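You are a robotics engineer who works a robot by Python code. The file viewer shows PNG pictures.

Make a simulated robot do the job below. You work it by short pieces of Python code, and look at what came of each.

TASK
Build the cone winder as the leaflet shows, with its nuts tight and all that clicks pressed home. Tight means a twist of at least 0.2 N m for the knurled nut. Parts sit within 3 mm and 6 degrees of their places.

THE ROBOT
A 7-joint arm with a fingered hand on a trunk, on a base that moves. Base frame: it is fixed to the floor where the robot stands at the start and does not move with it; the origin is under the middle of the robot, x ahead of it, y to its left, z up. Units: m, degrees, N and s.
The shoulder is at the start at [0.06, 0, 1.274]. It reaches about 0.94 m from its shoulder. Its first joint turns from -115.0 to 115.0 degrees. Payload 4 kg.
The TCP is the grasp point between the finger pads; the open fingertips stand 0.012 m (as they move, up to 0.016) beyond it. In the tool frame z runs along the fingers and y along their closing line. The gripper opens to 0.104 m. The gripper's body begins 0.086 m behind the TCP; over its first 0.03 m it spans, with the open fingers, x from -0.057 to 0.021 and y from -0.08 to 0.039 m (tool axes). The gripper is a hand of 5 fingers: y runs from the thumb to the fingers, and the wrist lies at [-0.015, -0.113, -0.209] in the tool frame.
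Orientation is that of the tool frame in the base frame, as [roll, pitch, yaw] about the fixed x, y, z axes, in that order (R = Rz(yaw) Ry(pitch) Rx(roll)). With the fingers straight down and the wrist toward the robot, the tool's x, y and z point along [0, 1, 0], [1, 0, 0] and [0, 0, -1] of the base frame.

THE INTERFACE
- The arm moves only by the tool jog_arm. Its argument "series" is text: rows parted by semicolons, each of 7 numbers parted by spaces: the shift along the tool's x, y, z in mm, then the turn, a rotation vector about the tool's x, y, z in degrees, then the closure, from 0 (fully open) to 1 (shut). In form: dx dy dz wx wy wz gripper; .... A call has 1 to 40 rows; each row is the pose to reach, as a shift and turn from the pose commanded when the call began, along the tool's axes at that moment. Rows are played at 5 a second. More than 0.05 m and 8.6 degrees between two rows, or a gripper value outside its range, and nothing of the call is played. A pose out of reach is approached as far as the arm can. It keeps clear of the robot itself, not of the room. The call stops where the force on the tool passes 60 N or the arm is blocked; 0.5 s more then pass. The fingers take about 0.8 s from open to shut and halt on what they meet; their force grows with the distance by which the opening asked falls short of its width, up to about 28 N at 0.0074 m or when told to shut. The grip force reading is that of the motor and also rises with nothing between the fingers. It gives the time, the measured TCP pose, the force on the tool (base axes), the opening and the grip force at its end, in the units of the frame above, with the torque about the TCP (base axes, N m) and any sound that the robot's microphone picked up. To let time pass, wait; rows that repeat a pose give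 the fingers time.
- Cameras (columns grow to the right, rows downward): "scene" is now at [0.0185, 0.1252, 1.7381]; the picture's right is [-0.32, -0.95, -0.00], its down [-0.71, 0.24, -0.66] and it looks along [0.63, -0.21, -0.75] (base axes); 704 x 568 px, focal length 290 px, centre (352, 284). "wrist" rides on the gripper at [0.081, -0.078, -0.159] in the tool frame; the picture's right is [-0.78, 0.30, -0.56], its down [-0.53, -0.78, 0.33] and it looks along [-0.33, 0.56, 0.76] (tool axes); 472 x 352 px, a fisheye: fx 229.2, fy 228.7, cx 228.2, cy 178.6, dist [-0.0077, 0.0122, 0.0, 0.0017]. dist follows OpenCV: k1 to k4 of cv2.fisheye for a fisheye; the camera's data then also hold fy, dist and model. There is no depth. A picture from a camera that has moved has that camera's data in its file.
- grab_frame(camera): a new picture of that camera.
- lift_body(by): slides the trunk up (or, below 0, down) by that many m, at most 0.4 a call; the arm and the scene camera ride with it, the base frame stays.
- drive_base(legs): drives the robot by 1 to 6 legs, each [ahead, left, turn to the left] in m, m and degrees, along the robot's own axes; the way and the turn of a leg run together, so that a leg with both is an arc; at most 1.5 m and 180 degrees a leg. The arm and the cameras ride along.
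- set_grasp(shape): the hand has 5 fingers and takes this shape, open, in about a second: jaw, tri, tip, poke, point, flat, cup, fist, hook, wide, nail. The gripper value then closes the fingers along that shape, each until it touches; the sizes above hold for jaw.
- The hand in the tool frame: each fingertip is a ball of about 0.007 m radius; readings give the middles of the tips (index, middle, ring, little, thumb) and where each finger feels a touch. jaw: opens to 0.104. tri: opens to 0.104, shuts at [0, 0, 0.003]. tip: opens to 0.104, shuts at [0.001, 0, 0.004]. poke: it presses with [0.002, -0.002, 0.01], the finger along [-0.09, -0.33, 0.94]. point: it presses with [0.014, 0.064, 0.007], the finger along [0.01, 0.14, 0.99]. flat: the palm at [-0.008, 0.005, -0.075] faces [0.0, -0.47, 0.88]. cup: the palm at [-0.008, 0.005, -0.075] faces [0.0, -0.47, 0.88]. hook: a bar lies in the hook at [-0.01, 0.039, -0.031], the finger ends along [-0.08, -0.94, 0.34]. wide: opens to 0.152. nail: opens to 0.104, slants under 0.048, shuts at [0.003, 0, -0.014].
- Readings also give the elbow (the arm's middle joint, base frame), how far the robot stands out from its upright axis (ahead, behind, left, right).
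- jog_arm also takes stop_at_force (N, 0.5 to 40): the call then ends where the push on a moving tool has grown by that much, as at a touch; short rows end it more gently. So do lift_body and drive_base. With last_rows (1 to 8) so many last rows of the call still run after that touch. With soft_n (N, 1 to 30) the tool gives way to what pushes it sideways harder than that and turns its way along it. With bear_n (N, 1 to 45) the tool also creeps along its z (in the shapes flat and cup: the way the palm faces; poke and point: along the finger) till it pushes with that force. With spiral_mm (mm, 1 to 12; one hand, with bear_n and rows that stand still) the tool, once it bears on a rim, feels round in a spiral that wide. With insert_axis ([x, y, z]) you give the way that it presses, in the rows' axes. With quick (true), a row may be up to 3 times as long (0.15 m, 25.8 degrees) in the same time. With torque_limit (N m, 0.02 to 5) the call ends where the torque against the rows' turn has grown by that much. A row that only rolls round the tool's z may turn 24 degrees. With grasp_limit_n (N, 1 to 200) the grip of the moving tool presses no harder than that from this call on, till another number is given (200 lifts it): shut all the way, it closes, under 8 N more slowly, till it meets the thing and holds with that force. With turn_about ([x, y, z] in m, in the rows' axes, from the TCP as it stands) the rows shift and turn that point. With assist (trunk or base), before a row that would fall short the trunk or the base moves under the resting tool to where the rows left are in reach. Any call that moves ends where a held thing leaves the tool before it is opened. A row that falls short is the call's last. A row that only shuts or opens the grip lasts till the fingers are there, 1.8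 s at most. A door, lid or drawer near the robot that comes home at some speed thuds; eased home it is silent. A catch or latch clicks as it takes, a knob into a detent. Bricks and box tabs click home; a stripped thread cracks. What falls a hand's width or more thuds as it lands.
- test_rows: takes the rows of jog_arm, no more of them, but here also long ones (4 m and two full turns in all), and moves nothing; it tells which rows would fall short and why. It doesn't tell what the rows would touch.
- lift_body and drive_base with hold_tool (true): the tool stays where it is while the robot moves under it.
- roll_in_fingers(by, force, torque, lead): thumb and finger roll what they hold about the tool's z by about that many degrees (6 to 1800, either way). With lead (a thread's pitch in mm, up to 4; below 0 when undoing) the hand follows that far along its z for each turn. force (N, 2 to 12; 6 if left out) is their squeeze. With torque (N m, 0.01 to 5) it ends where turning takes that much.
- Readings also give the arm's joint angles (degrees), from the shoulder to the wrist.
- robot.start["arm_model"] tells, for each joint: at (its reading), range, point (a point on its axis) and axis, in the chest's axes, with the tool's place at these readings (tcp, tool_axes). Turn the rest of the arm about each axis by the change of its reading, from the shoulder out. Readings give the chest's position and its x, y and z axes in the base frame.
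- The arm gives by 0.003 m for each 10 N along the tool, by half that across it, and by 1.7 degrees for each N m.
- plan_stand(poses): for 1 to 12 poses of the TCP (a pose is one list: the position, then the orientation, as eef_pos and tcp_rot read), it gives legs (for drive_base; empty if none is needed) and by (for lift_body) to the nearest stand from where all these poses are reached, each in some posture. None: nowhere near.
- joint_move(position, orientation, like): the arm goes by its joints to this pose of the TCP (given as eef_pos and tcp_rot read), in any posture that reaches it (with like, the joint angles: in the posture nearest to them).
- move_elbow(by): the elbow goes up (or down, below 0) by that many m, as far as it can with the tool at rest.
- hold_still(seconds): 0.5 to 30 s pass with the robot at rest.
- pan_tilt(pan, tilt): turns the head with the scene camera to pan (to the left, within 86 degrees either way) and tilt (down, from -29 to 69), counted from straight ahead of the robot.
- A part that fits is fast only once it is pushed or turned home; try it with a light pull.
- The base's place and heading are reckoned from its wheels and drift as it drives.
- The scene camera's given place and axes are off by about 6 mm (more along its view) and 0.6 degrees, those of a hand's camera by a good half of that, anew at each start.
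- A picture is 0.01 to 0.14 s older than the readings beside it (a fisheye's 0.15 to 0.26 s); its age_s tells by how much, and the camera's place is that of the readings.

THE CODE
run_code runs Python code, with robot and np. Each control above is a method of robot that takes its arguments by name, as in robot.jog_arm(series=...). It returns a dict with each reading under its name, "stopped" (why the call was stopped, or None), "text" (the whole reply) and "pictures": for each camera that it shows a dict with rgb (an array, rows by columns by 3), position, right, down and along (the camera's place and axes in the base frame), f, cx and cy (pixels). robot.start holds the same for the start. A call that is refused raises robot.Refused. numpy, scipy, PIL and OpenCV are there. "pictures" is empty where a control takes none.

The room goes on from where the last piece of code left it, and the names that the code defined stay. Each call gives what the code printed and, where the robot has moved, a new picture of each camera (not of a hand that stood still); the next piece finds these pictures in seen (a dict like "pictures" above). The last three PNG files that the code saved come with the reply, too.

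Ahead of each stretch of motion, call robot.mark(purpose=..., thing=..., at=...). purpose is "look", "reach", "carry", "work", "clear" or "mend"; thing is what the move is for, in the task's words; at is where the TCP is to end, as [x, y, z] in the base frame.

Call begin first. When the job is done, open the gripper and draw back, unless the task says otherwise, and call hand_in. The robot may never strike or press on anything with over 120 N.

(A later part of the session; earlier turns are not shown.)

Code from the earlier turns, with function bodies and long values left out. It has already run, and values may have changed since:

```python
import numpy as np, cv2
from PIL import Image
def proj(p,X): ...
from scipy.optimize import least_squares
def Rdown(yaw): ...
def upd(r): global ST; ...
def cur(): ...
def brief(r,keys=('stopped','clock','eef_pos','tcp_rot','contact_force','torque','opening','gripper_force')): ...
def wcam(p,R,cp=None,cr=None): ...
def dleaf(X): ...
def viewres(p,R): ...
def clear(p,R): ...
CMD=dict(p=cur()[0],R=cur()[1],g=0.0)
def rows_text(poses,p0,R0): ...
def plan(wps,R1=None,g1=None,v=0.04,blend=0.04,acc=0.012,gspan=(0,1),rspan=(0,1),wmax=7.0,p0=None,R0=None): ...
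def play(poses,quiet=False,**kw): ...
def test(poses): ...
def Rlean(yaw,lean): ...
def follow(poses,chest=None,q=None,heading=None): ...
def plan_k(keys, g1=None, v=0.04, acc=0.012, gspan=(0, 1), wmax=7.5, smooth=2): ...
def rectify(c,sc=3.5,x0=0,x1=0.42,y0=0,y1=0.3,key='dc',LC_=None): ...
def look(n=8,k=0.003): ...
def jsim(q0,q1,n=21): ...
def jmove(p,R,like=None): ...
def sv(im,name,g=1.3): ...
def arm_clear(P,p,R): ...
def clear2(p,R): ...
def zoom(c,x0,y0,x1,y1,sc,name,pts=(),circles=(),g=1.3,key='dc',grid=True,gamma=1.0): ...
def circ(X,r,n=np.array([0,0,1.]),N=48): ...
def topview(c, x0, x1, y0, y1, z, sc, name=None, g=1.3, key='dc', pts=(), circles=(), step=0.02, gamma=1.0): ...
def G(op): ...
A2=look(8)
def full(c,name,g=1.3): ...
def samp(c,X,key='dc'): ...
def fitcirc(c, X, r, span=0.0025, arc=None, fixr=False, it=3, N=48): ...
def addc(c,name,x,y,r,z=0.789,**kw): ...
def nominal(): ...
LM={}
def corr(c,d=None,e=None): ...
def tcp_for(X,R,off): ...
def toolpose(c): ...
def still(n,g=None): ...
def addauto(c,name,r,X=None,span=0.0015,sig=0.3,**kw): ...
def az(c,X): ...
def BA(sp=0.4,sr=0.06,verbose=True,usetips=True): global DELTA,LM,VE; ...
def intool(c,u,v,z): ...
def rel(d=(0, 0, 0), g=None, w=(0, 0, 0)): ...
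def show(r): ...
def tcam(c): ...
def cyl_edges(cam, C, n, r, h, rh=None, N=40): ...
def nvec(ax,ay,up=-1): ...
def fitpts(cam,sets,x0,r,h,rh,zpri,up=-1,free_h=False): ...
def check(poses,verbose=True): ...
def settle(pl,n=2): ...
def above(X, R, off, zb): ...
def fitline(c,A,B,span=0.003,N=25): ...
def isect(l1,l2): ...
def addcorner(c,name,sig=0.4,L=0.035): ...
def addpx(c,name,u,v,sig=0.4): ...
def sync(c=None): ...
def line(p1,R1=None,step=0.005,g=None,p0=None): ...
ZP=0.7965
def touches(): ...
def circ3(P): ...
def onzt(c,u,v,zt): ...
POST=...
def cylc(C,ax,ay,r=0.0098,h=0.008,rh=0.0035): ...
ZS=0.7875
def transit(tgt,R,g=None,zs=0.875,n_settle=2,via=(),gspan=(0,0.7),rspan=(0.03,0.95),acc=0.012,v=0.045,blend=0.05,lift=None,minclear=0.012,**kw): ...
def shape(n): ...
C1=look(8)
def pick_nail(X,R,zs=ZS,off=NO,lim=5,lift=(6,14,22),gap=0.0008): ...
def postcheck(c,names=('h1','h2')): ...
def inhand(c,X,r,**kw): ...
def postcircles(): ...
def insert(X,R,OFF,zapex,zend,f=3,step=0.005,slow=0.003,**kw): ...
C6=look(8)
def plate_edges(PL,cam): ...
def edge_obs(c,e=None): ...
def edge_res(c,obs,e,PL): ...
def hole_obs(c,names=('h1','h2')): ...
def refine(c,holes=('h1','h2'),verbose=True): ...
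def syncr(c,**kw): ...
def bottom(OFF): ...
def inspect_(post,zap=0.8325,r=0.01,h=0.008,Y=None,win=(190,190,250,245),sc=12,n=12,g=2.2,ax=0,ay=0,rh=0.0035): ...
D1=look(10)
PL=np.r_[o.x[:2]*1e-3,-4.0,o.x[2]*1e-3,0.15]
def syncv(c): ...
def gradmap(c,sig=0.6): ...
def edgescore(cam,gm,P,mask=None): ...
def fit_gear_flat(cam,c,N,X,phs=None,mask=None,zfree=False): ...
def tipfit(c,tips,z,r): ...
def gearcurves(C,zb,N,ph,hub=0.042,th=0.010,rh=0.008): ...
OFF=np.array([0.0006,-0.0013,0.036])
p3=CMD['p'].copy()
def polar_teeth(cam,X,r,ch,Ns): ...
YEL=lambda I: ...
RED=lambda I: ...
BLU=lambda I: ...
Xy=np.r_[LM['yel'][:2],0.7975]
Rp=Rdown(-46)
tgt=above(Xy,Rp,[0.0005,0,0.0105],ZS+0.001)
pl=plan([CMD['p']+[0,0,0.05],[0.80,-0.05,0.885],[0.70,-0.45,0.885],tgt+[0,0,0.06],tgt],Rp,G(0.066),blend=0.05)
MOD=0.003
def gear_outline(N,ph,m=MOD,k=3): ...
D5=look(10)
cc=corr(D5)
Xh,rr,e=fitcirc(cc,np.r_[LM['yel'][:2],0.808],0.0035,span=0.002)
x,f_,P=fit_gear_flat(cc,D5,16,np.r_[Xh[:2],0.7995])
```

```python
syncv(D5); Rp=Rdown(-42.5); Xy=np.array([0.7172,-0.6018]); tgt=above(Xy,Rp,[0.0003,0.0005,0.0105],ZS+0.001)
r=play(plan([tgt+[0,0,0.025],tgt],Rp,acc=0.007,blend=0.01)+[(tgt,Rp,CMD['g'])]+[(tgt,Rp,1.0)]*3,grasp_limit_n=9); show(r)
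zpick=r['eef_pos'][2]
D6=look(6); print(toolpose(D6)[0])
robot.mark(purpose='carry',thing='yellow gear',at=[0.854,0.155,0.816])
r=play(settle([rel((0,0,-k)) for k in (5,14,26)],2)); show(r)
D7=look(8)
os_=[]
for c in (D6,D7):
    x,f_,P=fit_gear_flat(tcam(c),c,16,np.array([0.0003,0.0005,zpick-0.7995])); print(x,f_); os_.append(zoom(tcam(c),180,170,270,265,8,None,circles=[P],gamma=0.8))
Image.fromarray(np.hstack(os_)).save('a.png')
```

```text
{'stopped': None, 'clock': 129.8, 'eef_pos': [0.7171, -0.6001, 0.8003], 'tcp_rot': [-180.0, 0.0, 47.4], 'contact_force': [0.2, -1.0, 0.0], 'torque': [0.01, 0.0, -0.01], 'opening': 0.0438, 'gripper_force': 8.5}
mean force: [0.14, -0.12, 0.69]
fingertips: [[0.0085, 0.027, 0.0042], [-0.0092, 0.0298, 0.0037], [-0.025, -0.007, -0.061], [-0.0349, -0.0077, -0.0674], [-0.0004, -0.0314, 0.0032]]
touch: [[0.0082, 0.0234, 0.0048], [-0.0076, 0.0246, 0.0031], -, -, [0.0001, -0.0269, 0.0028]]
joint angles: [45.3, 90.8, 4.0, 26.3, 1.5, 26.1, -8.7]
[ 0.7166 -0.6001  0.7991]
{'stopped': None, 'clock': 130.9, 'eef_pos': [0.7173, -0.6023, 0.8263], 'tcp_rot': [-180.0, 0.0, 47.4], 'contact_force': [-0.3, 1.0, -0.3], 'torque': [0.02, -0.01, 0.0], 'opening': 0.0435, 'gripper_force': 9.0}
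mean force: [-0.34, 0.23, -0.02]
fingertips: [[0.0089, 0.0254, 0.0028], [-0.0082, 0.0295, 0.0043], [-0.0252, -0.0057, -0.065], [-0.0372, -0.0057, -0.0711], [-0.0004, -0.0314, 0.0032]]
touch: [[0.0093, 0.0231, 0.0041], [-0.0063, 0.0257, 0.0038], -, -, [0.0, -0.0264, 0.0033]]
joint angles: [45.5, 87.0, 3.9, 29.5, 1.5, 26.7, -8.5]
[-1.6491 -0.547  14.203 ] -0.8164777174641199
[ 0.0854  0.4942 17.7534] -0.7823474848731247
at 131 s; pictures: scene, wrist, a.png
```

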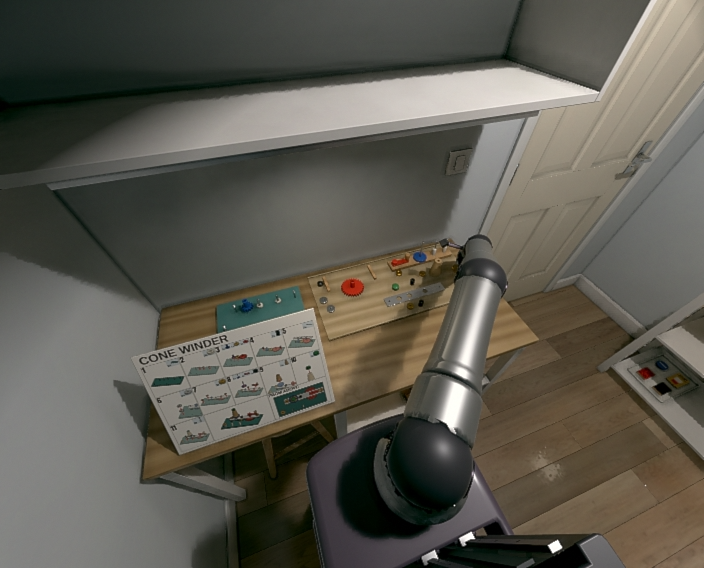

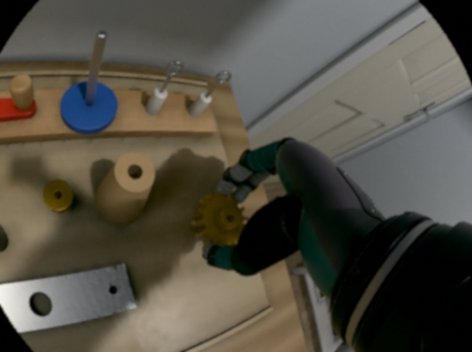

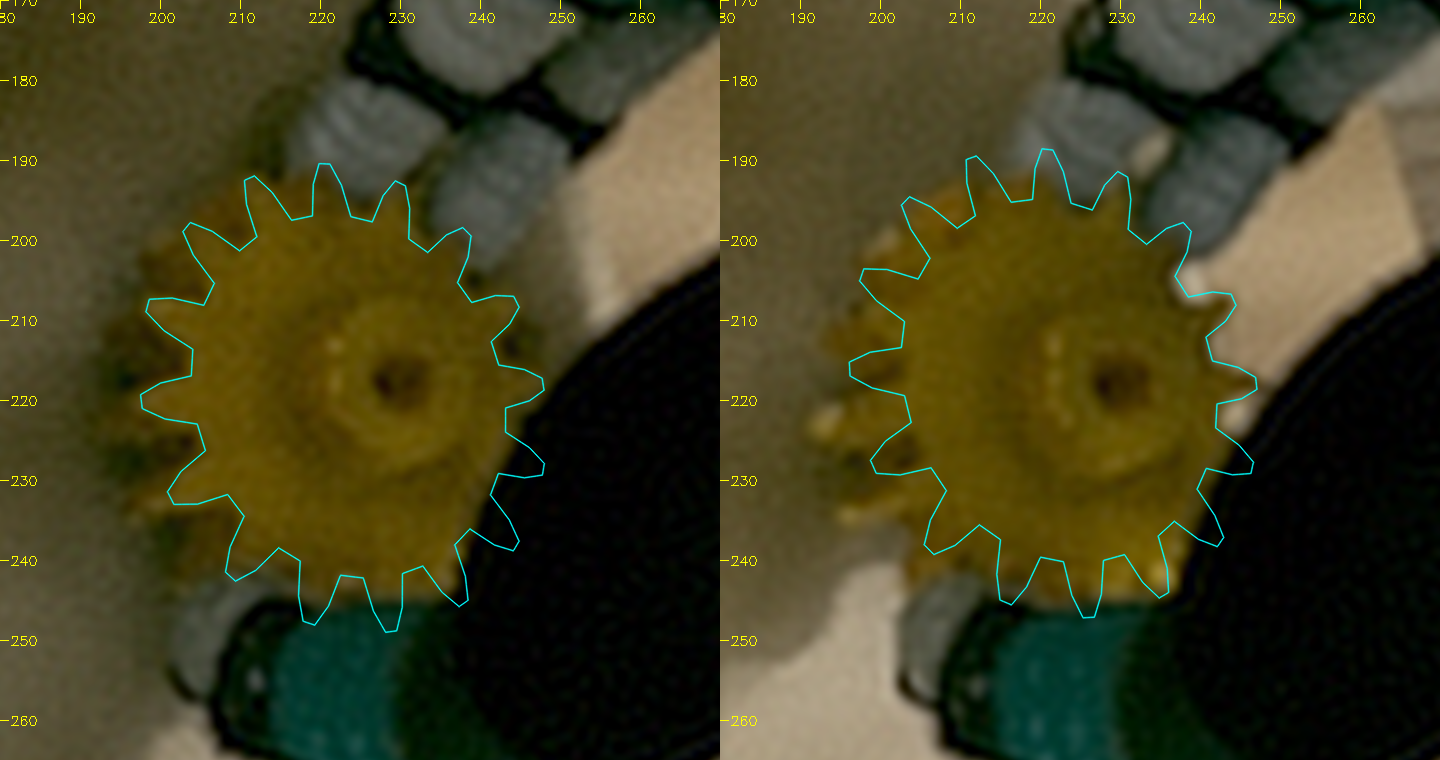

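```python
sync(D7); Y=onzt(D7,229.5,218,0.7997-0.8095); print(Y); OFF=np.array([Y[0],Y[1],0.7997-ZS]); Ry=Rdown(3)
r=transit(above(POST['a2'],Ry,OFF,0.853),Ry,zs=0.893,acc=0.009,blend=0.03,rspan=(0.08,0.95),via=[[0.70,-0.50,0.893],[0.81,-0.05,0.885]]); show(r); print(r['elbow'])
D8=look(12); cc=refine(D8); p,R=D8['tp']; print('post in tool',R.T@(np.r_[POST['a2'],0.8355]-p))
x,f_,P=fit_gear_flat(tcam(D8),D8,16,np.array([Y[0],Y[1],0.0002])); print(x,f_); 
xb,f_,Pb=fit_gear_flat(cc,D8,12,np.r_[POST['a1'],0.8165]); print(xb,f_)
zoom(cc,140,160,270,280,9,'a.png',circles=[p+P@R.T,Pb,circ(np.r_[POST['a1'],0.8465],0.008)],gamma=0.7,g=1.8);
```

```text
[-0.0004 -0.0025 -0.0098]
rows 23 leaflet clear 0.067 ik err 0.0001 q [-30.  70. -17.  62.  11.  14.  12.]
{'stopped': None, 'clock': 136.7, 'eef_pos': [0.8561, 0.1568, 0.8634], 'tcp_rot': [-179.9, 0.0, 93.3], 'contact_force': [-0.2, -0.2, -0.6], 'torque': [-0.03, -0.02, 0.01], 'opening': 0.0434, 'gripper_force': 9.0}
[-29.4, 69.6, -16.2, 62.1, 9.5, 14.0, 13.1]
mean force: [0.12, 0.33, -0.24]
fingertips: [[0.0089, 0.0254, 0.0028], [-0.008, 0.0289, 0.0039], [-0.025, -0.004, -0.0666], [-0.0372, -0.0057, -0.0711], [0.0002, -0.031, 0.0031]]
touch: [[0.0081, 0.0226, 0.0045], [-0.0076, 0.0257, 0.0036], -, -, [-0.0001, -0.0276, 0.0028]]
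joint angles: [-29.4, 69.6, -16.2, 62.1, 9.5, 14.0, 13.1]
[0.4742, 0.0986, 1.2954]
refine [ 8 48 12 15] 2 [-1.09  0.94  2.43 -0.06 -0.06  0.03] rms 0.38 tcp shift [-0.9  0.8  2.6]
post in tool [-0.0028 -0.0014  0.0297]
[-0.762  -0.6965 -8.958 ] -1.13148940809426
[850.6865 198.4514  24.877 ] -0.8655065576291805
at 137 s; pictures: scene, wrist, a.png
```

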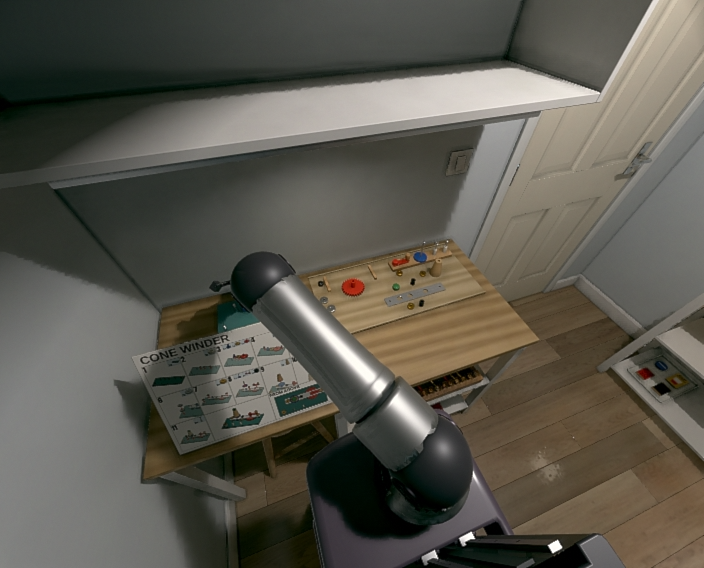

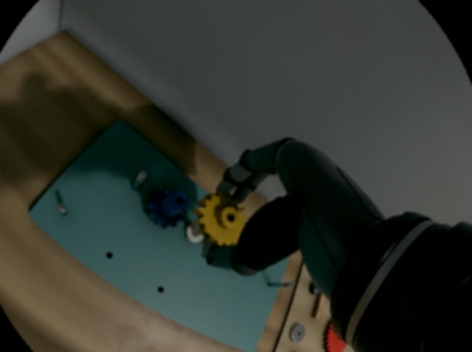

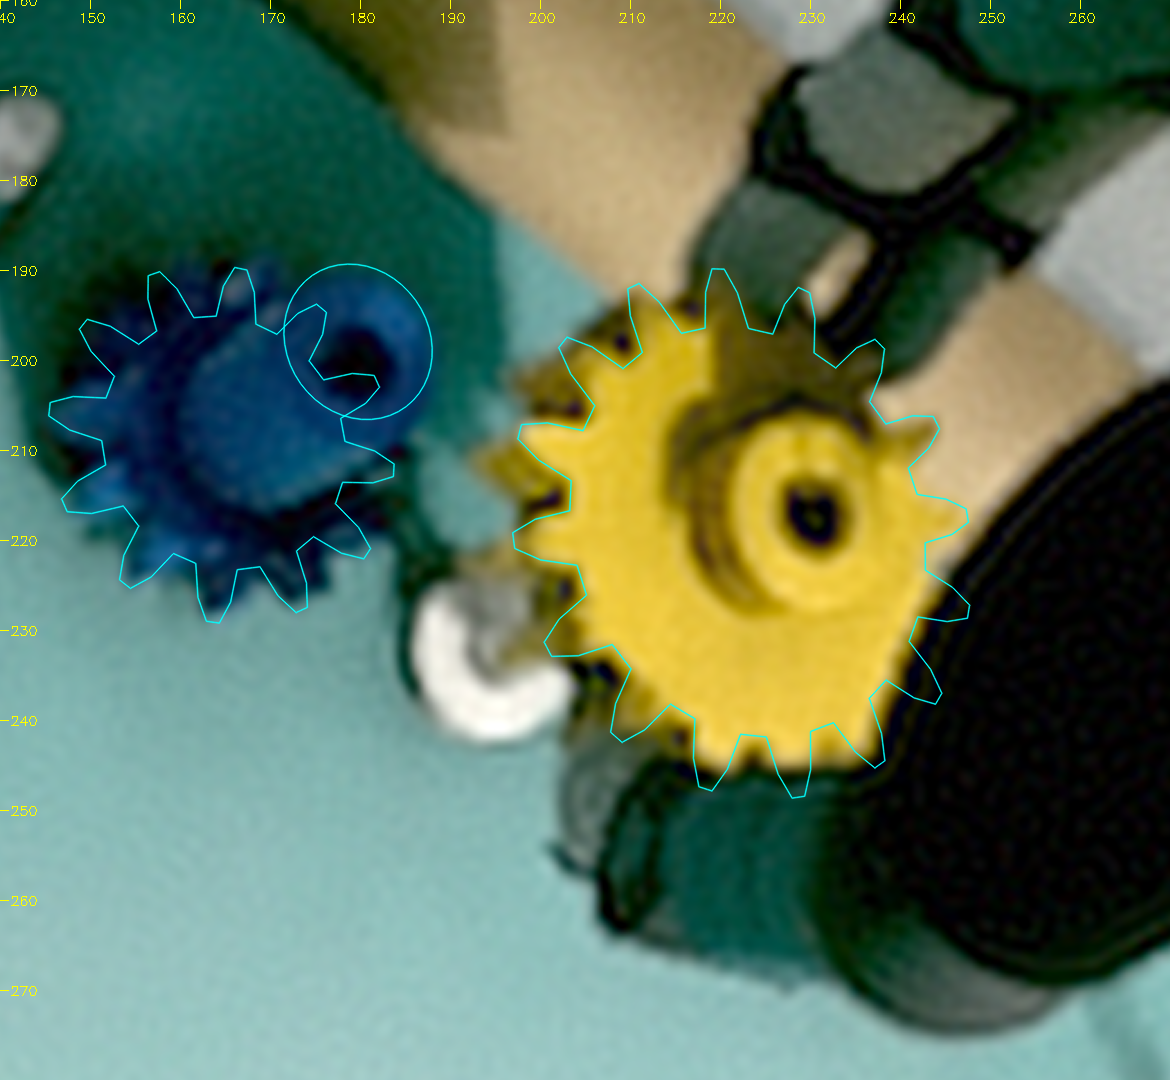

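```python
ob8=edge_obs(D8); ho=hole_obs(D8)
def res(x):
    e=x[:6]; P2=PL.copy(); a=np.radians(PL[2]); P2[4]+=x[6]*1e-3; P2[:2]-=np.array([np.cos(a),np.sin(a)])*x[6]*1e-3/2; cc=corr(D8,None,e)
    return np.r_[edge_res(D8,ob8,e,P2)/0.6,np.ravel([(proj(cc,LM[n])-[u,v])/0.2 for n,u,v in ho]),e[:3]/np.array([1,1,1.2]),e[3:]/0.15]
o=least_squares(res,np.zeros(7),loss='soft_l1'); print(o.x)
a=np.radians(PL[2]); PL[4]+=o.x[6]*1e-3; PL[:2]-=np.array([np.cos(a),np.sin(a)])*o.x[6]*1e-3/2
cc=refine(D8); p,R=D8['tp']; print('post in tool',R.T@(np.r_[POST['a2'],0.8355]-p))
x,f_,P=fit_gear_flat(tcam(D8),D8,16,np.array([-0.0017,0,0.0022]),phs=[13.5]); print(x,onzt(D8,230.2,217.3,-0.0058))
ob=gear_outline(12,np.radians(24.8))+POST['a1']
zoom(cc,40,150,300,310,5.5,'a.png',circles=[np.c_[ob,np.full(len(ob),0.8145)],circ(np.r_[POST['a1'],0.8465],0.008),circ(np.r_[POST['a2'],0.8045],0.01),circ(LM['h1'],0.003),circ(LM['h2'],0.003)]+postcircles()[3:],gamma=0.7,g=1.8);
```

```text
[ 0.064   2.5755  1.4043 -0.4027 -0.0048  0.0341 -1.0509]
refine [ 8 50 10 18] 2 [ 0.09  2.56  1.43 -0.4   0.01  0.05] rms 0.42 tcp shift [0.1 1.5 2. ]
post in tool [-0.0032 -0.0024  0.0291]
[-1.7131  0.2238 13.7318] [-0.0029  0.0005 -0.0058]
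at 137 s; pictures: a.png
```

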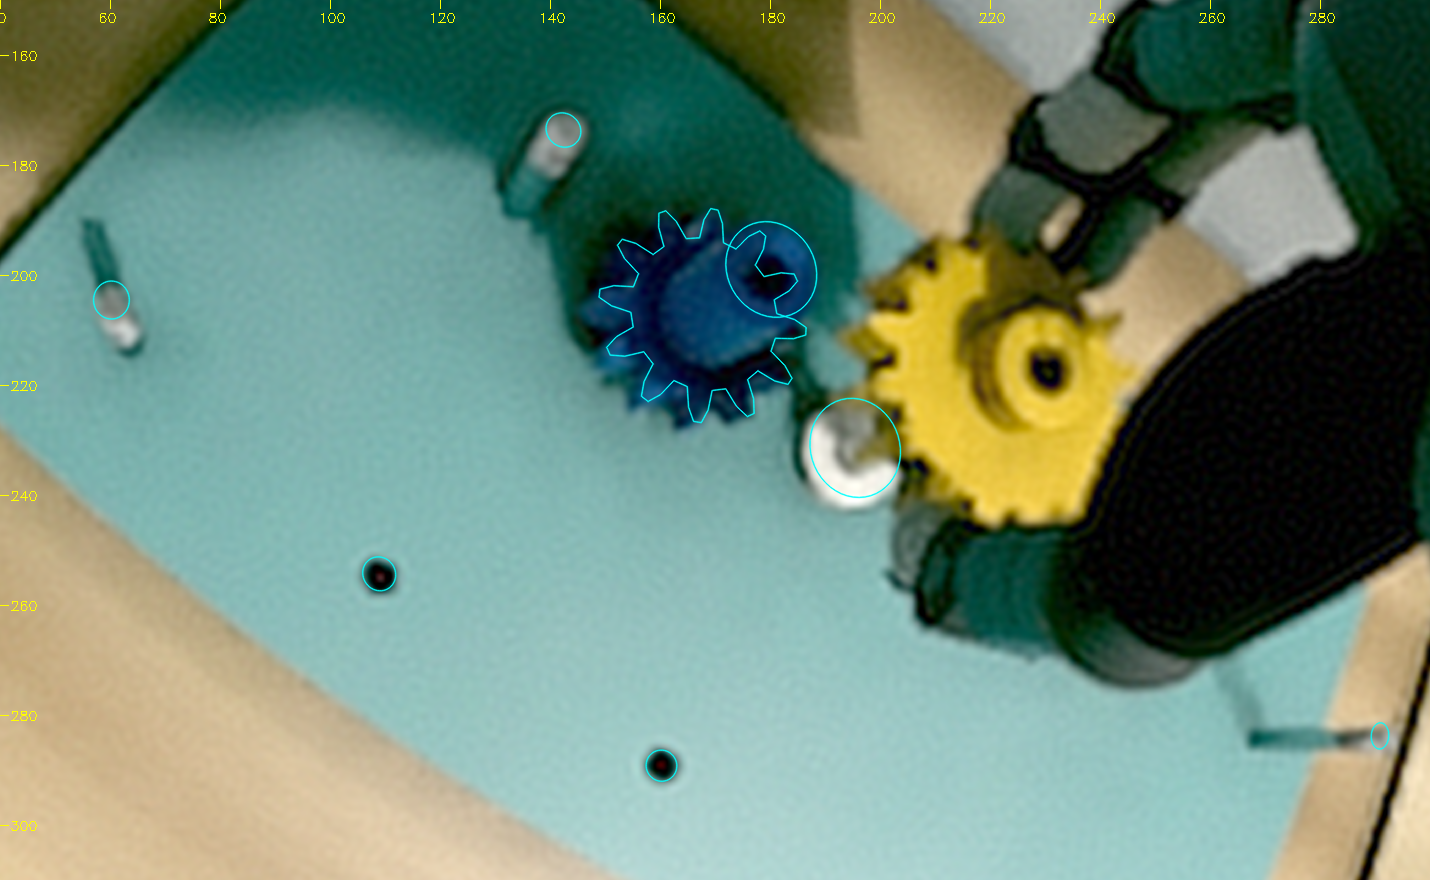

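```python
syncr(D8); Ry=Rdown(1.4); OFF=np.array([-0.0019,0.0006,0.0122])
p1=above(POST['a2'],Ry,OFF,0.8375)
r=play(plan([p1+[0,0,0.006],p1],Ry,acc=0.005,blend=0.004))
r=play(still(3),bear_n=4,spiral_mm=2); show(r); print(bottom(OFF))
D9=look(8); cc=refine(D9); p,R=D9['tp']; print('post in tool',R.T@(np.r_[POST['a2'],0.8355]-p))
zoom(cc,150,150,280,280,7,'a.png',gamma=0.7,g=1.8);
```

```text
refine [ 8 50 10 18] 2 [ 0.09  2.56  1.43 -0.4   0.01  0.05] rms 0.42 tcp shift [0.1 1.5 2. ]
{'stopped': None, 'clock': 137.8, 'eef_pos': [0.8521, 0.1565, 0.8507], 'tcp_rot': [179.9, -0.4, 91.3], 'contact_force': [0.2, 0.3, 0.2], 'torque': [0.02, 0.01, -0.01], 'opening': 0.0434, 'gripper_force': 8.7}
{'stopped': None, 'clock': 159.0, 'eef_pos': [0.8533, 0.1564, 0.8146], 'tcp_rot': [179.9, -0.4, 91.3], 'contact_force': [3.7, -0.9, 0.1], 'torque': [0.01, 0.01, -0.01], 'opening': 0.0435, 'gripper_force': 8.5}
mean force: [0.59, 0.22, 1.74]
fingertips: [[0.0089, 0.0254, 0.0028], [-0.0078, 0.0296, 0.0028], [-0.025, -0.004, -0.0666], [-0.0372, -0.0057, -0.0711], [0.0001, -0.0297, 0.002]]
touch: [[0.0082, 0.024, 0.0039], [-0.0072, 0.0253, 0.0022], -, -, [0.0002, -0.0264, 0.0026]]
joint angles: [-30.3, 75.5, -17.8, 60.1, 10.7, 10.7, 16.6]
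the tool went since the first touch: [-0.0003, -0.0001, -0.0003]
0.8023880986635332
refine [13 43  6  1] 2 [ 0.43 -0.59  0.06 -0.14  0.07  0.05] rms 0.27 tcp shift [ 0.3 -0.9  0.1]
post in tool [-0.0006  0.0007 -0.0212]
at 159 s; pictures: scene, wrist, a.png
```

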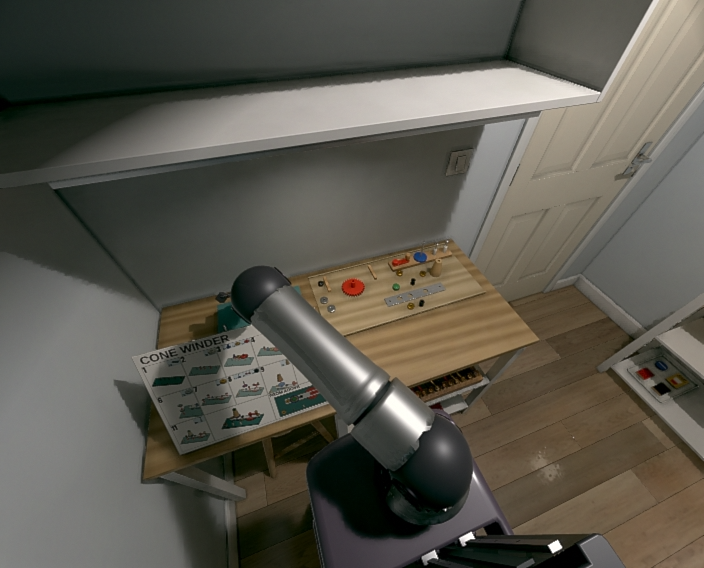

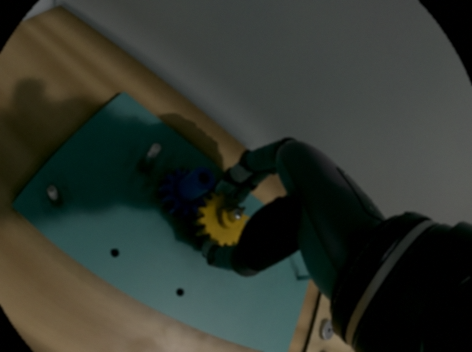

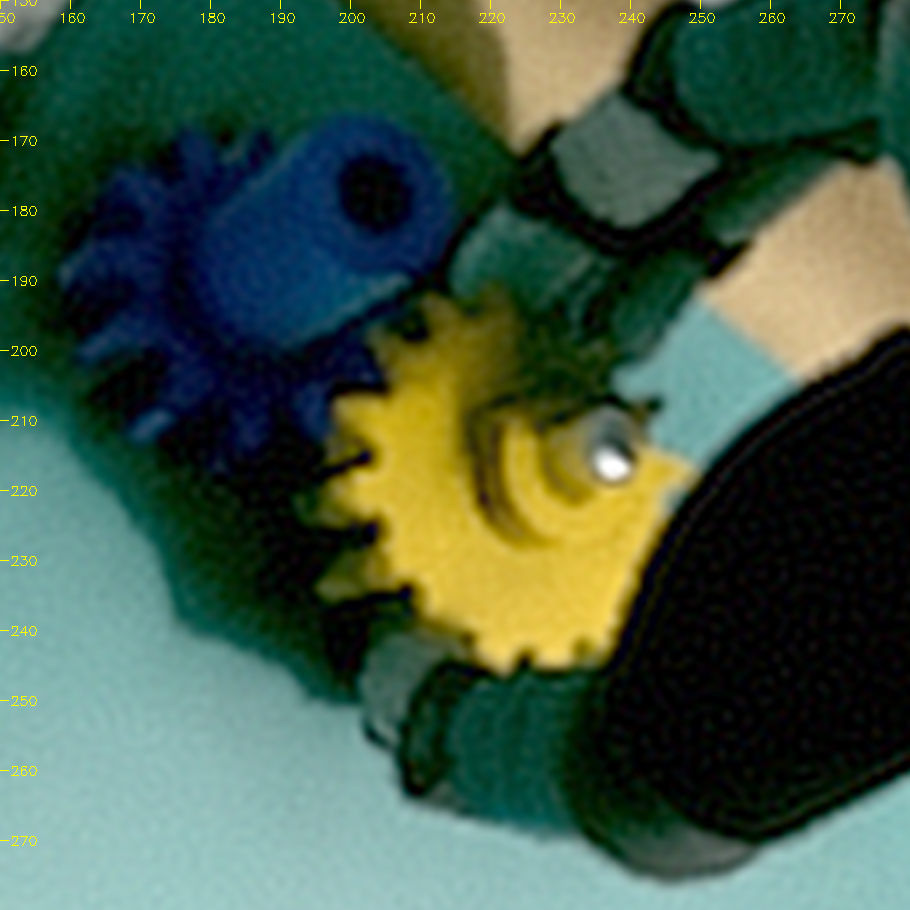

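```python
syncr(D9)
robot.mark(purpose='clear',thing='yellow gear',at=(CMD['p']+[0,0,0.05]).tolist())
r=play([rel((0,0,0),G(0.052)),rel((0,0,0),G(0.06))],quiet=True)
Rp=Rdown(-8); Xr=LM['red']; TO=np.array([0.0003,-0.001,0.0035])
robot.mark(purpose='reach',thing='red gear',at=above(Xr,Rp,TO,0.819).tolist())
r=transit(above(Xr,Rp,TO,0.855),Rp,G(0.032),zs=0.872,blend=0.025,gspan=(0.2,0.8),rspan=(0.15,0.95))
E1=look(10); cc=corr(E1); addauto(E1,'red',3.8,span=0.002); addauto(E1,'sw1',2.8,span=0.002); addauto(E1,'sw2',2.8,span=0.002); addcorner(E1,'cBR'); BA(verbose=['red','sw1','sw2'])
cc=corr(E1,None,VE[id(E1)]); xr,f_,P=fit_gear_flat(cc,E1,28,np.r_[LM['red'][:2],0.7975]); print(xr,f_)
zoom(cc,30,90,290,300,5,'a.png',circles=[P,circ(LM['red'],0.008)],gamma=0.8);
```

```text
refine [13 43  6  1] 2 [ 0.43 -0.59  0.06 -0.14  0.07  0.05] rms 0.27 tcp shift [ 0.3 -0.9  0.1]
rows 12 leaflet clear 0.040 ik err 0.0001 q [ 18.  63.   8.  77.  -2.   3. -10.]
{'stopped': None, 'clock': 164.8, 'eef_pos': [0.8084, -0.188, 0.8573], 'tcp_rot': [-179.8, -0.1, 82.2], 'contact_force': [0.4, -1.4, -0.1], 'torque': [-0.04, 0.0, 0.02], 'opening': 0.0317, 'gripper_force': 0.1}
[17.3, 62.7, 8.0, 77.8, -2.3, 3.4, -9.2]
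red [1.7 2. ] 3.92 0.05 | sw1 [1.1 1.7] 3.27 0.08 | sw2 [1.4 1.9] 3.2 0.09 | cBR [1.9 1.5] | delta [ 2.2   2.26 -5.1   0.1  -0.21  0.04] +- [0.46 0.48 0.49 0.11 0.12 0.07] rms 0.2 tips [ 0.15 -0.39]
view err [[ 0.67  0.47 -0.01  0.02 -0.03 -0.  ]
 [-0.08  0.19 -0.05  0.   -0.   -0.07]
 [ 0.33 -0.14  0.08 -0.01 -0.02  0.01]
 [-0.87 -0.98 -0.05 -0.06  0.06 -0.01]]
red [ 808.3 -189.   830.1] [0.5 0.5 0.9] 0.25 4
sw1 [792.3 -66.3 796.7] [0.6 0.5 1.1] 0.54 4
sw2 [745.8 -78.1 796.2] [0.5 0.5 1. ] 0.53 4
[ 809.1863 -189.1016    9.5454] -1.1843965725805947
at 165 s; pictures: scene, wrist, a.png
```

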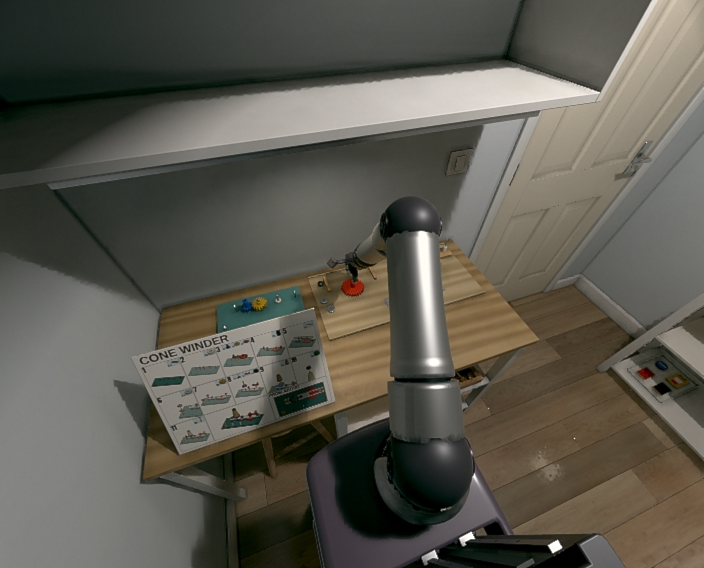

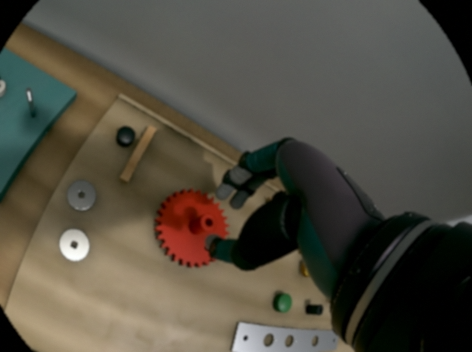

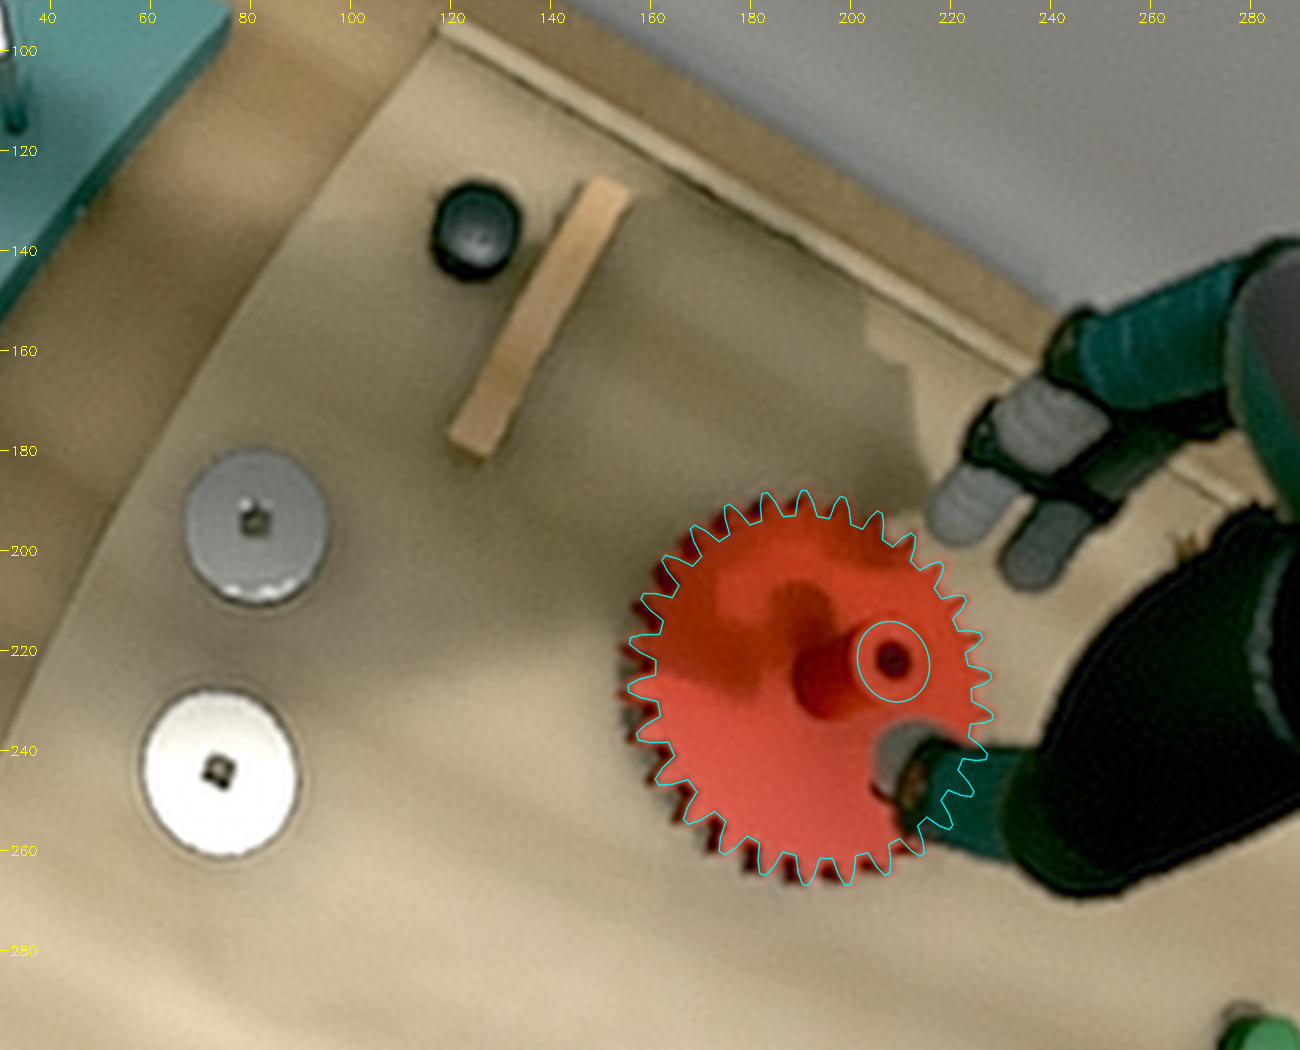

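```python
syncv(E1); Xr=np.array([0.8086,-0.189]); tgt=above(Xr,Rp,TO,0.8185)
r=play(plan([tgt+[0,0,0.025],tgt],Rp,acc=0.007,blend=0.01)+[(tgt,Rp,CMD['g'])]+[(tgt,Rp,1.0)]*3,grasp_limit_n=12); show(r)
E2=look(6); zpick=(toolpose(E2)[0][2]+r['eef_pos'][2])/2; print(zpick)
x2,f_,P=fit_gear_flat(tcam(E2),E2,28,np.array([0.0003,-0.001,zpick-0.7975]),mask=lambda P:(P[:,0]>0)|(P[:,1]>0.035)); print(x2,f_)
o1=zoom(tcam(E2),150,165,270,285,6,None,circles=[P],gamma=0.8)
OFF=np.array([x2[0]*1e-3,x2[1]*1e-3,zpick-ZS]); Ry=Rdown(15.4)
robot.mark(purpose='carry',thing='red gear',at=above(POST['a3'],Ry,OFF,ZP+0.008).tolist())
r=transit(above(POST['a3'],Ry,OFF,0.853),Ry,zs=0.897,acc=0.008,blend=0.025,rspan=(0.15,0.95)); show(r)
E3=look(10); cc=refine(E3); p,R=E3['tp']; print('post in tool',R.T@(np.r_[POST['a3'],0.8355]-p))
x3,f_,P=fit_gear_flat(tcam(E3),E3,28,np.array([OFF[0],OFF[1],zpick-0.7975]),mask=lambda P:(P[:,0]>0)|(P[:,1]>0.035)); print(x3,f_)
xy,f_,Py=fit_gear_flat(cc,E3,16,np.r_[POST['a2'],0.8145],mask=lambda P:P[:,1]>0.145); print(xy,f_)
Image.fromarray(np.hstack([o1,zoom(cc,130,165,270,285,6,None,circles=[p+P@R.T,Py],gamma=0.8,g=1.7)])).save('a.png')
```

```text
{'stopped': None, 'clock': 167.7, 'eef_pos': [0.8111, -0.1893, 0.8223], 'tcp_rot': [-179.8, -0.1, 82.2], 'contact_force': [0.5, -0.8, 0.0], 'torque': [-0.01, -0.02, -0.02], 'opening': 0.0077, 'gripper_force': 8.8}
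mean force: [-0.16, 0.03, 0.15]
fingertips: [[0.0096, 0.01, 0.0042], [-0.0087, 0.0112, 0.0036], [-0.0248, -0.0064, -0.0601], [-0.0359, -0.0085, -0.0656], [0.0, -0.0128, 0.0024]]
touch: [[0.0053, 0.0079, 0.0033], [-0.0058, 0.0067, 0.0048], -, -, [0.0, -0.0082, 0.0034]]
joint angles: [17.3, 67.4, 8.0, 75.1, -2.6, 1.3, -9.5]
0.8221195382706602
[-0.1882  1.2836  8.2907] -0.6623067356965974
rows 13 leaflet clear 0.092 ik err 0.0001 q [-8. 63.  7. 70. -4. 10. -6.]
{'stopped': None, 'clock': 171.8, 'eef_pos': [0.8476, 0.0896, 0.8885], 'tcp_rot': [-179.9, -0.3, 105.2], 'contact_force': [-0.5, 0.1, -1.6], 'torque': [0.01, 0.01, 0.0], 'opening': 0.006, 'gripper_force': 12.4}
[-7.9, 62.6, 7.5, 70.2, -3.7, 10.7, -6.1]
mean force: [-0.08, 0.04, -1.05]
fingertips: [[0.0101, 0.0094, 0.0039], [-0.0087, 0.0112, 0.0036], [-0.0245, -0.0045, -0.0658], [-0.0378, -0.0058, -0.0718], [0.0, -0.0128, 0.0024]]
touch: [[0.0058, 0.0071, 0.0036], [-0.0044, 0.0066, 0.0043], -, -, [0.0, -0.007, 0.0033]]
joint angles: [-7.9, 62.6, 7.5, 70.2, -3.7, 10.7, -6.1]
refine [ 9  0 14 15] 2 [ 0.38  0.14  0.52 -0.19  0.05  0.1 ] rms 0.27 tcp shift [ 0.3 -0.2  0.6]
post in tool [-0.0013  0.0011  0.0538]
[0.1405 0.658  7.7038] -0.6725335237264212
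[852.729  155.9425  11.0063] -0.8571544049153332
at 172 s; pictures: scene, wrist, a.png
```

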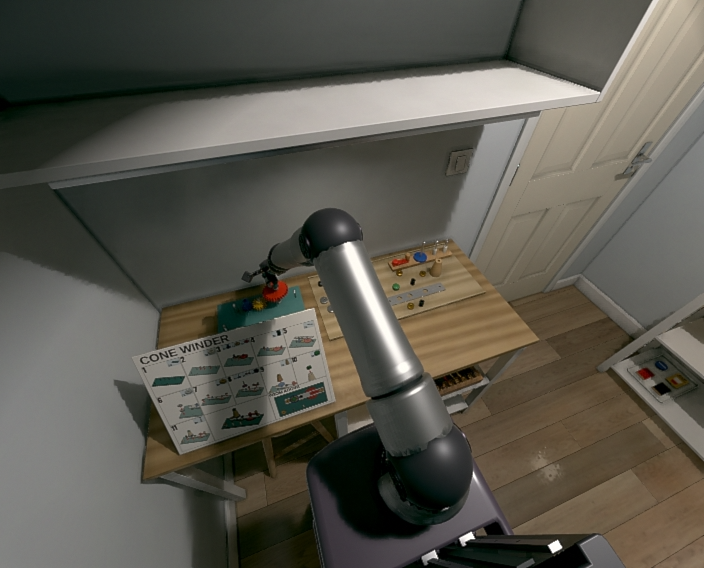

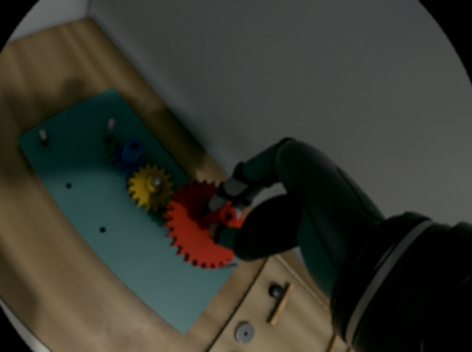

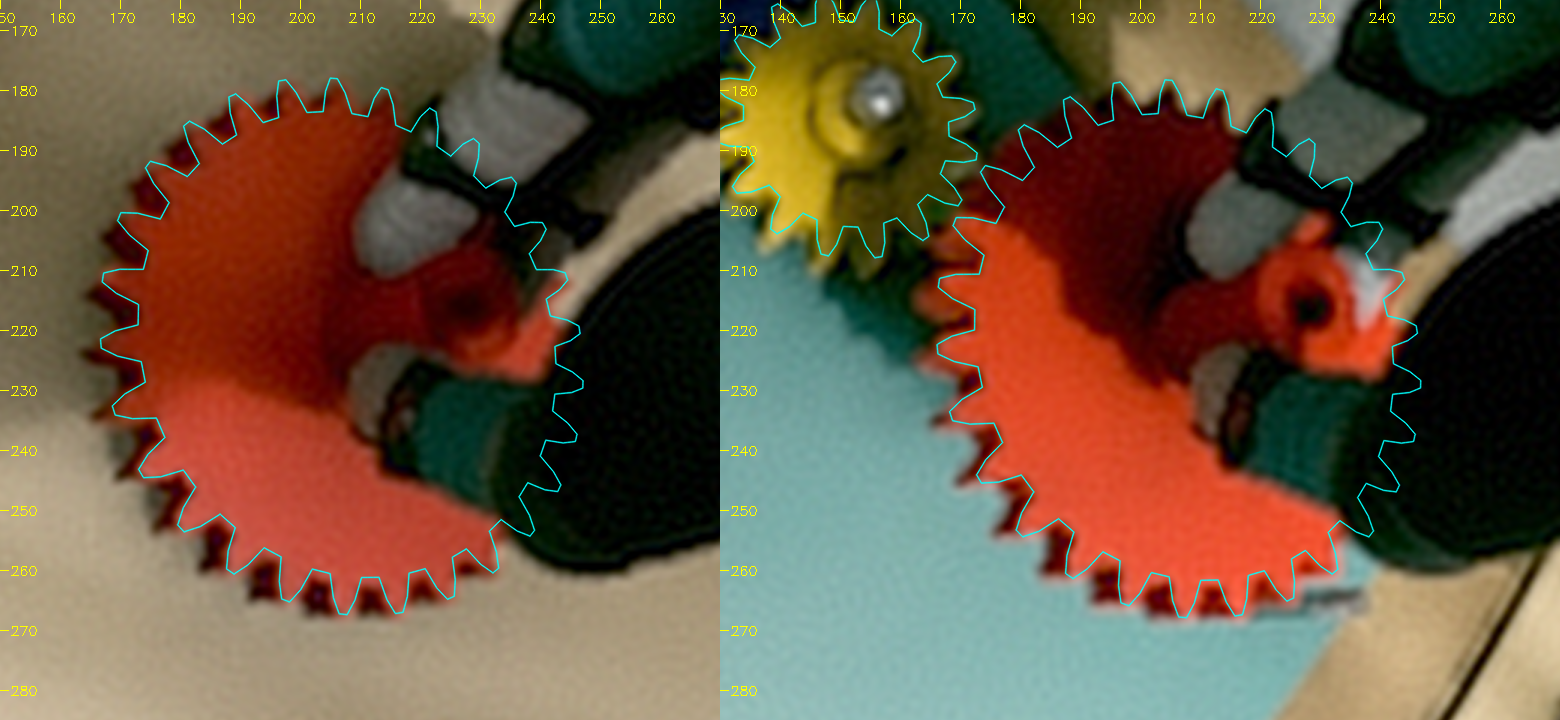

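```python
syncr(E3); Ry=Rdown(14.0); OFF=np.array([0.0001,0.0006,0.035])
r=insert(POST['a3'],Ry,OFF,0.8345,ZP+0.005,f=4)
E4=look(8); cc=refine(E4); p,R=E4['tp']; print('post in tool',R.T@(np.r_[POST['a3'],0.8355]-p))
zoom(cc,110,130,280,290,6,'a.png',gamma=0.7,g=1.8);
```

```text
refine [ 9  0 14 15] 2 [ 0.38  0.14  0.52 -0.19  0.05  0.1 ] rms 0.27 tcp shift [ 0.3 -0.2  0.6]
{'stopped': "stopped in row 15: the force on the tool changed by as much as was asked; the commanded pose now lies on the row's line, as far along as the tool got", 'clock': 175.3, 'eef_pos': [0.8486, 0.0884, 0.8462], 'tcp_rot': [179.7, 0.1, 104.2], 'contact_force': [0.2, 0.5, 1.2], 'torque': [0.03, 0.0, -0.04], 'opening': 0.0079, 'gripper_force': 11.6}
bottom z 0.8112
fingertips: [[0.0087, 0.0094, 0.0033], [-0.0094, 0.0096, 0.0042], [-0.0245, -0.0045, -0.0658], [-0.0378, -0.0058, -0.0718], [0.0011, -0.0123, 0.0029]]
touch: [[0.0051, 0.0066, 0.0034], [-0.0048, 0.0076, 0.0048], -, -, [0.0006, -0.0079, 0.0031]]
joint angles: [-9.0, 67.7, 5.8, 68.2, -3.4, 7.1, -5.0]
stopped in row 15: the force on the tool changed by as much as was asked; the commanded pose now lies on the row's line, as far along as the tool got
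refine [23  0 26 14] 2 [ 1.21  0.68  0.12 -0.21  0.08  0.2 ] rms 0.23 tcp shift [1.2 0.4 0.2]
post in tool [ 0.0008 -0.0003  0.0124]
at 175 s; pictures: scene, wrist, a.png
```

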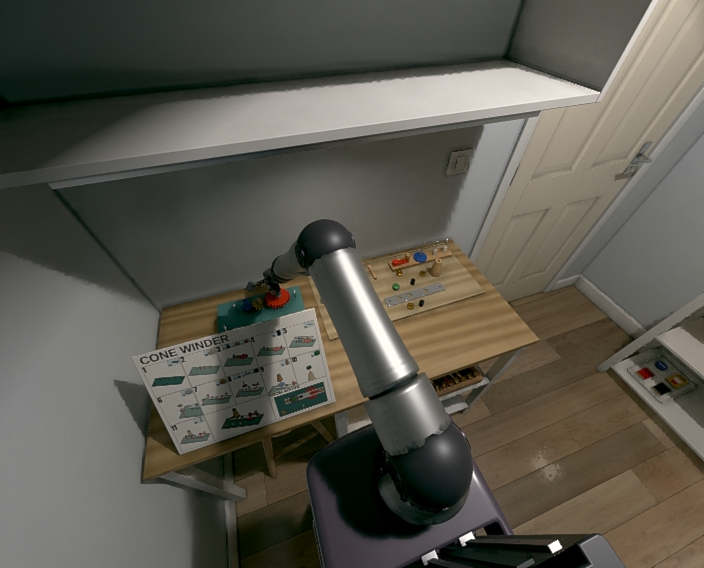

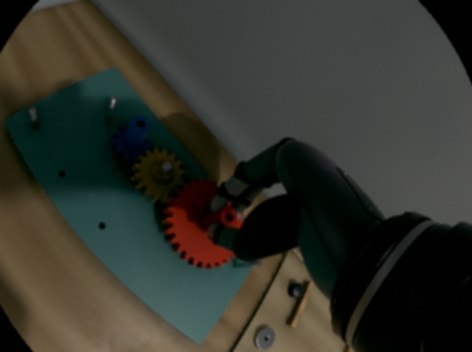

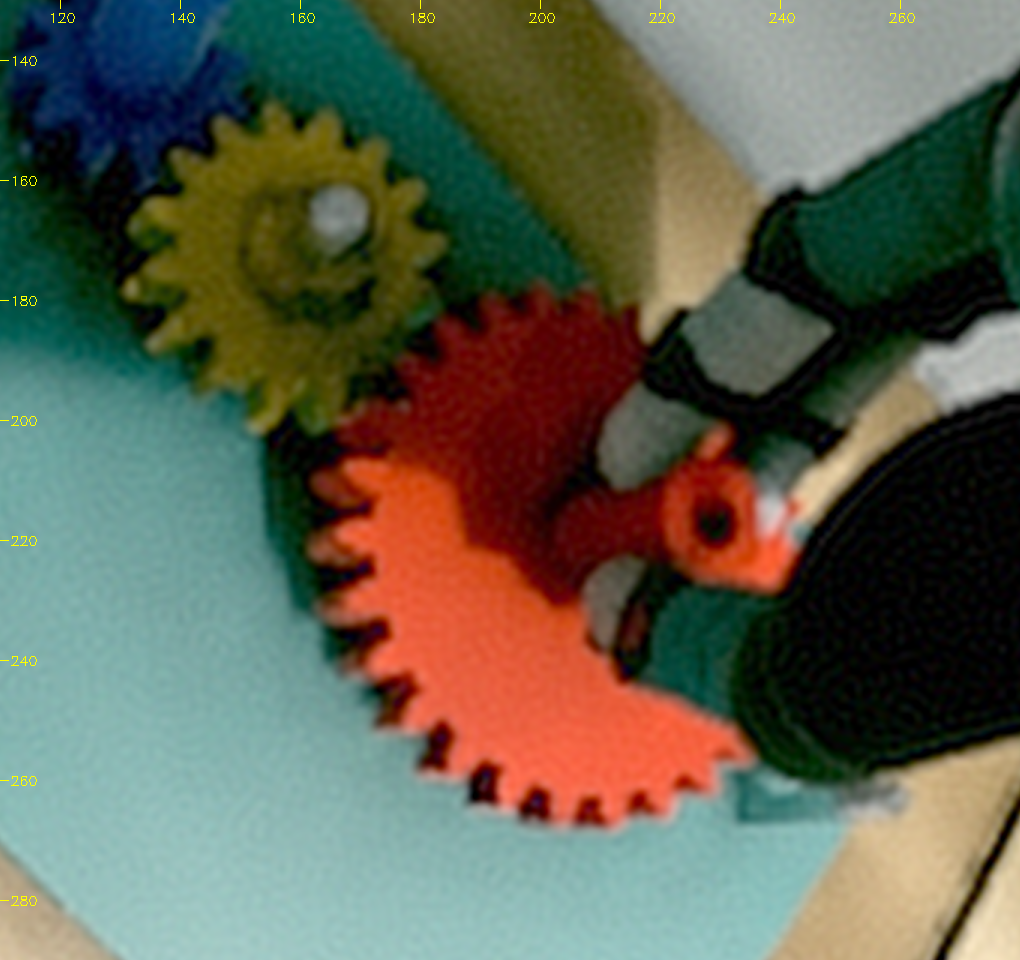

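```python
xy,f_,Py=fit_gear_flat(cc,E4,16,np.r_[POST['a2'],0.8145],mask=lambda P:P[:,1]>0.14); print(xy,f_)
xr,f_,Pr=fit_gear_flat(cc,E4,28,np.r_[POST['a3'],0.8235],mask=lambda P:(P[:,1]>0.09)|(P[:,0]<0.82)); print(xr,f_)
o=topview(cc,0.80,0.90,0.07,0.19,0.8145,9,None,step=0.01,circles=[Py,Pr],g=1.8,gamma=0.7); Image.fromarray(o).save('a.png')
ang=np.degrees(np.arctan2(*(xr[:2]-xy[:2])[::-1])); gap=(xy[2]+11.25-ang+11.25)%22.5-11.25; tooth=(xr[2]-(ang+180)+360/56)%(360/28)-360/56
print(ang,gap,tooth,'turn red by',-gap*16/28-tooth)
```

```text
[853.8567 155.7275  10.0131] -0.8270499320330861
[848.8213  88.824    1.8628] -0.6826638540447345
-94.30419064914841 3.0672690136957357 6.166940947693439 turn red by -7.919666098376716
at 175 s; pictures: a.png
```

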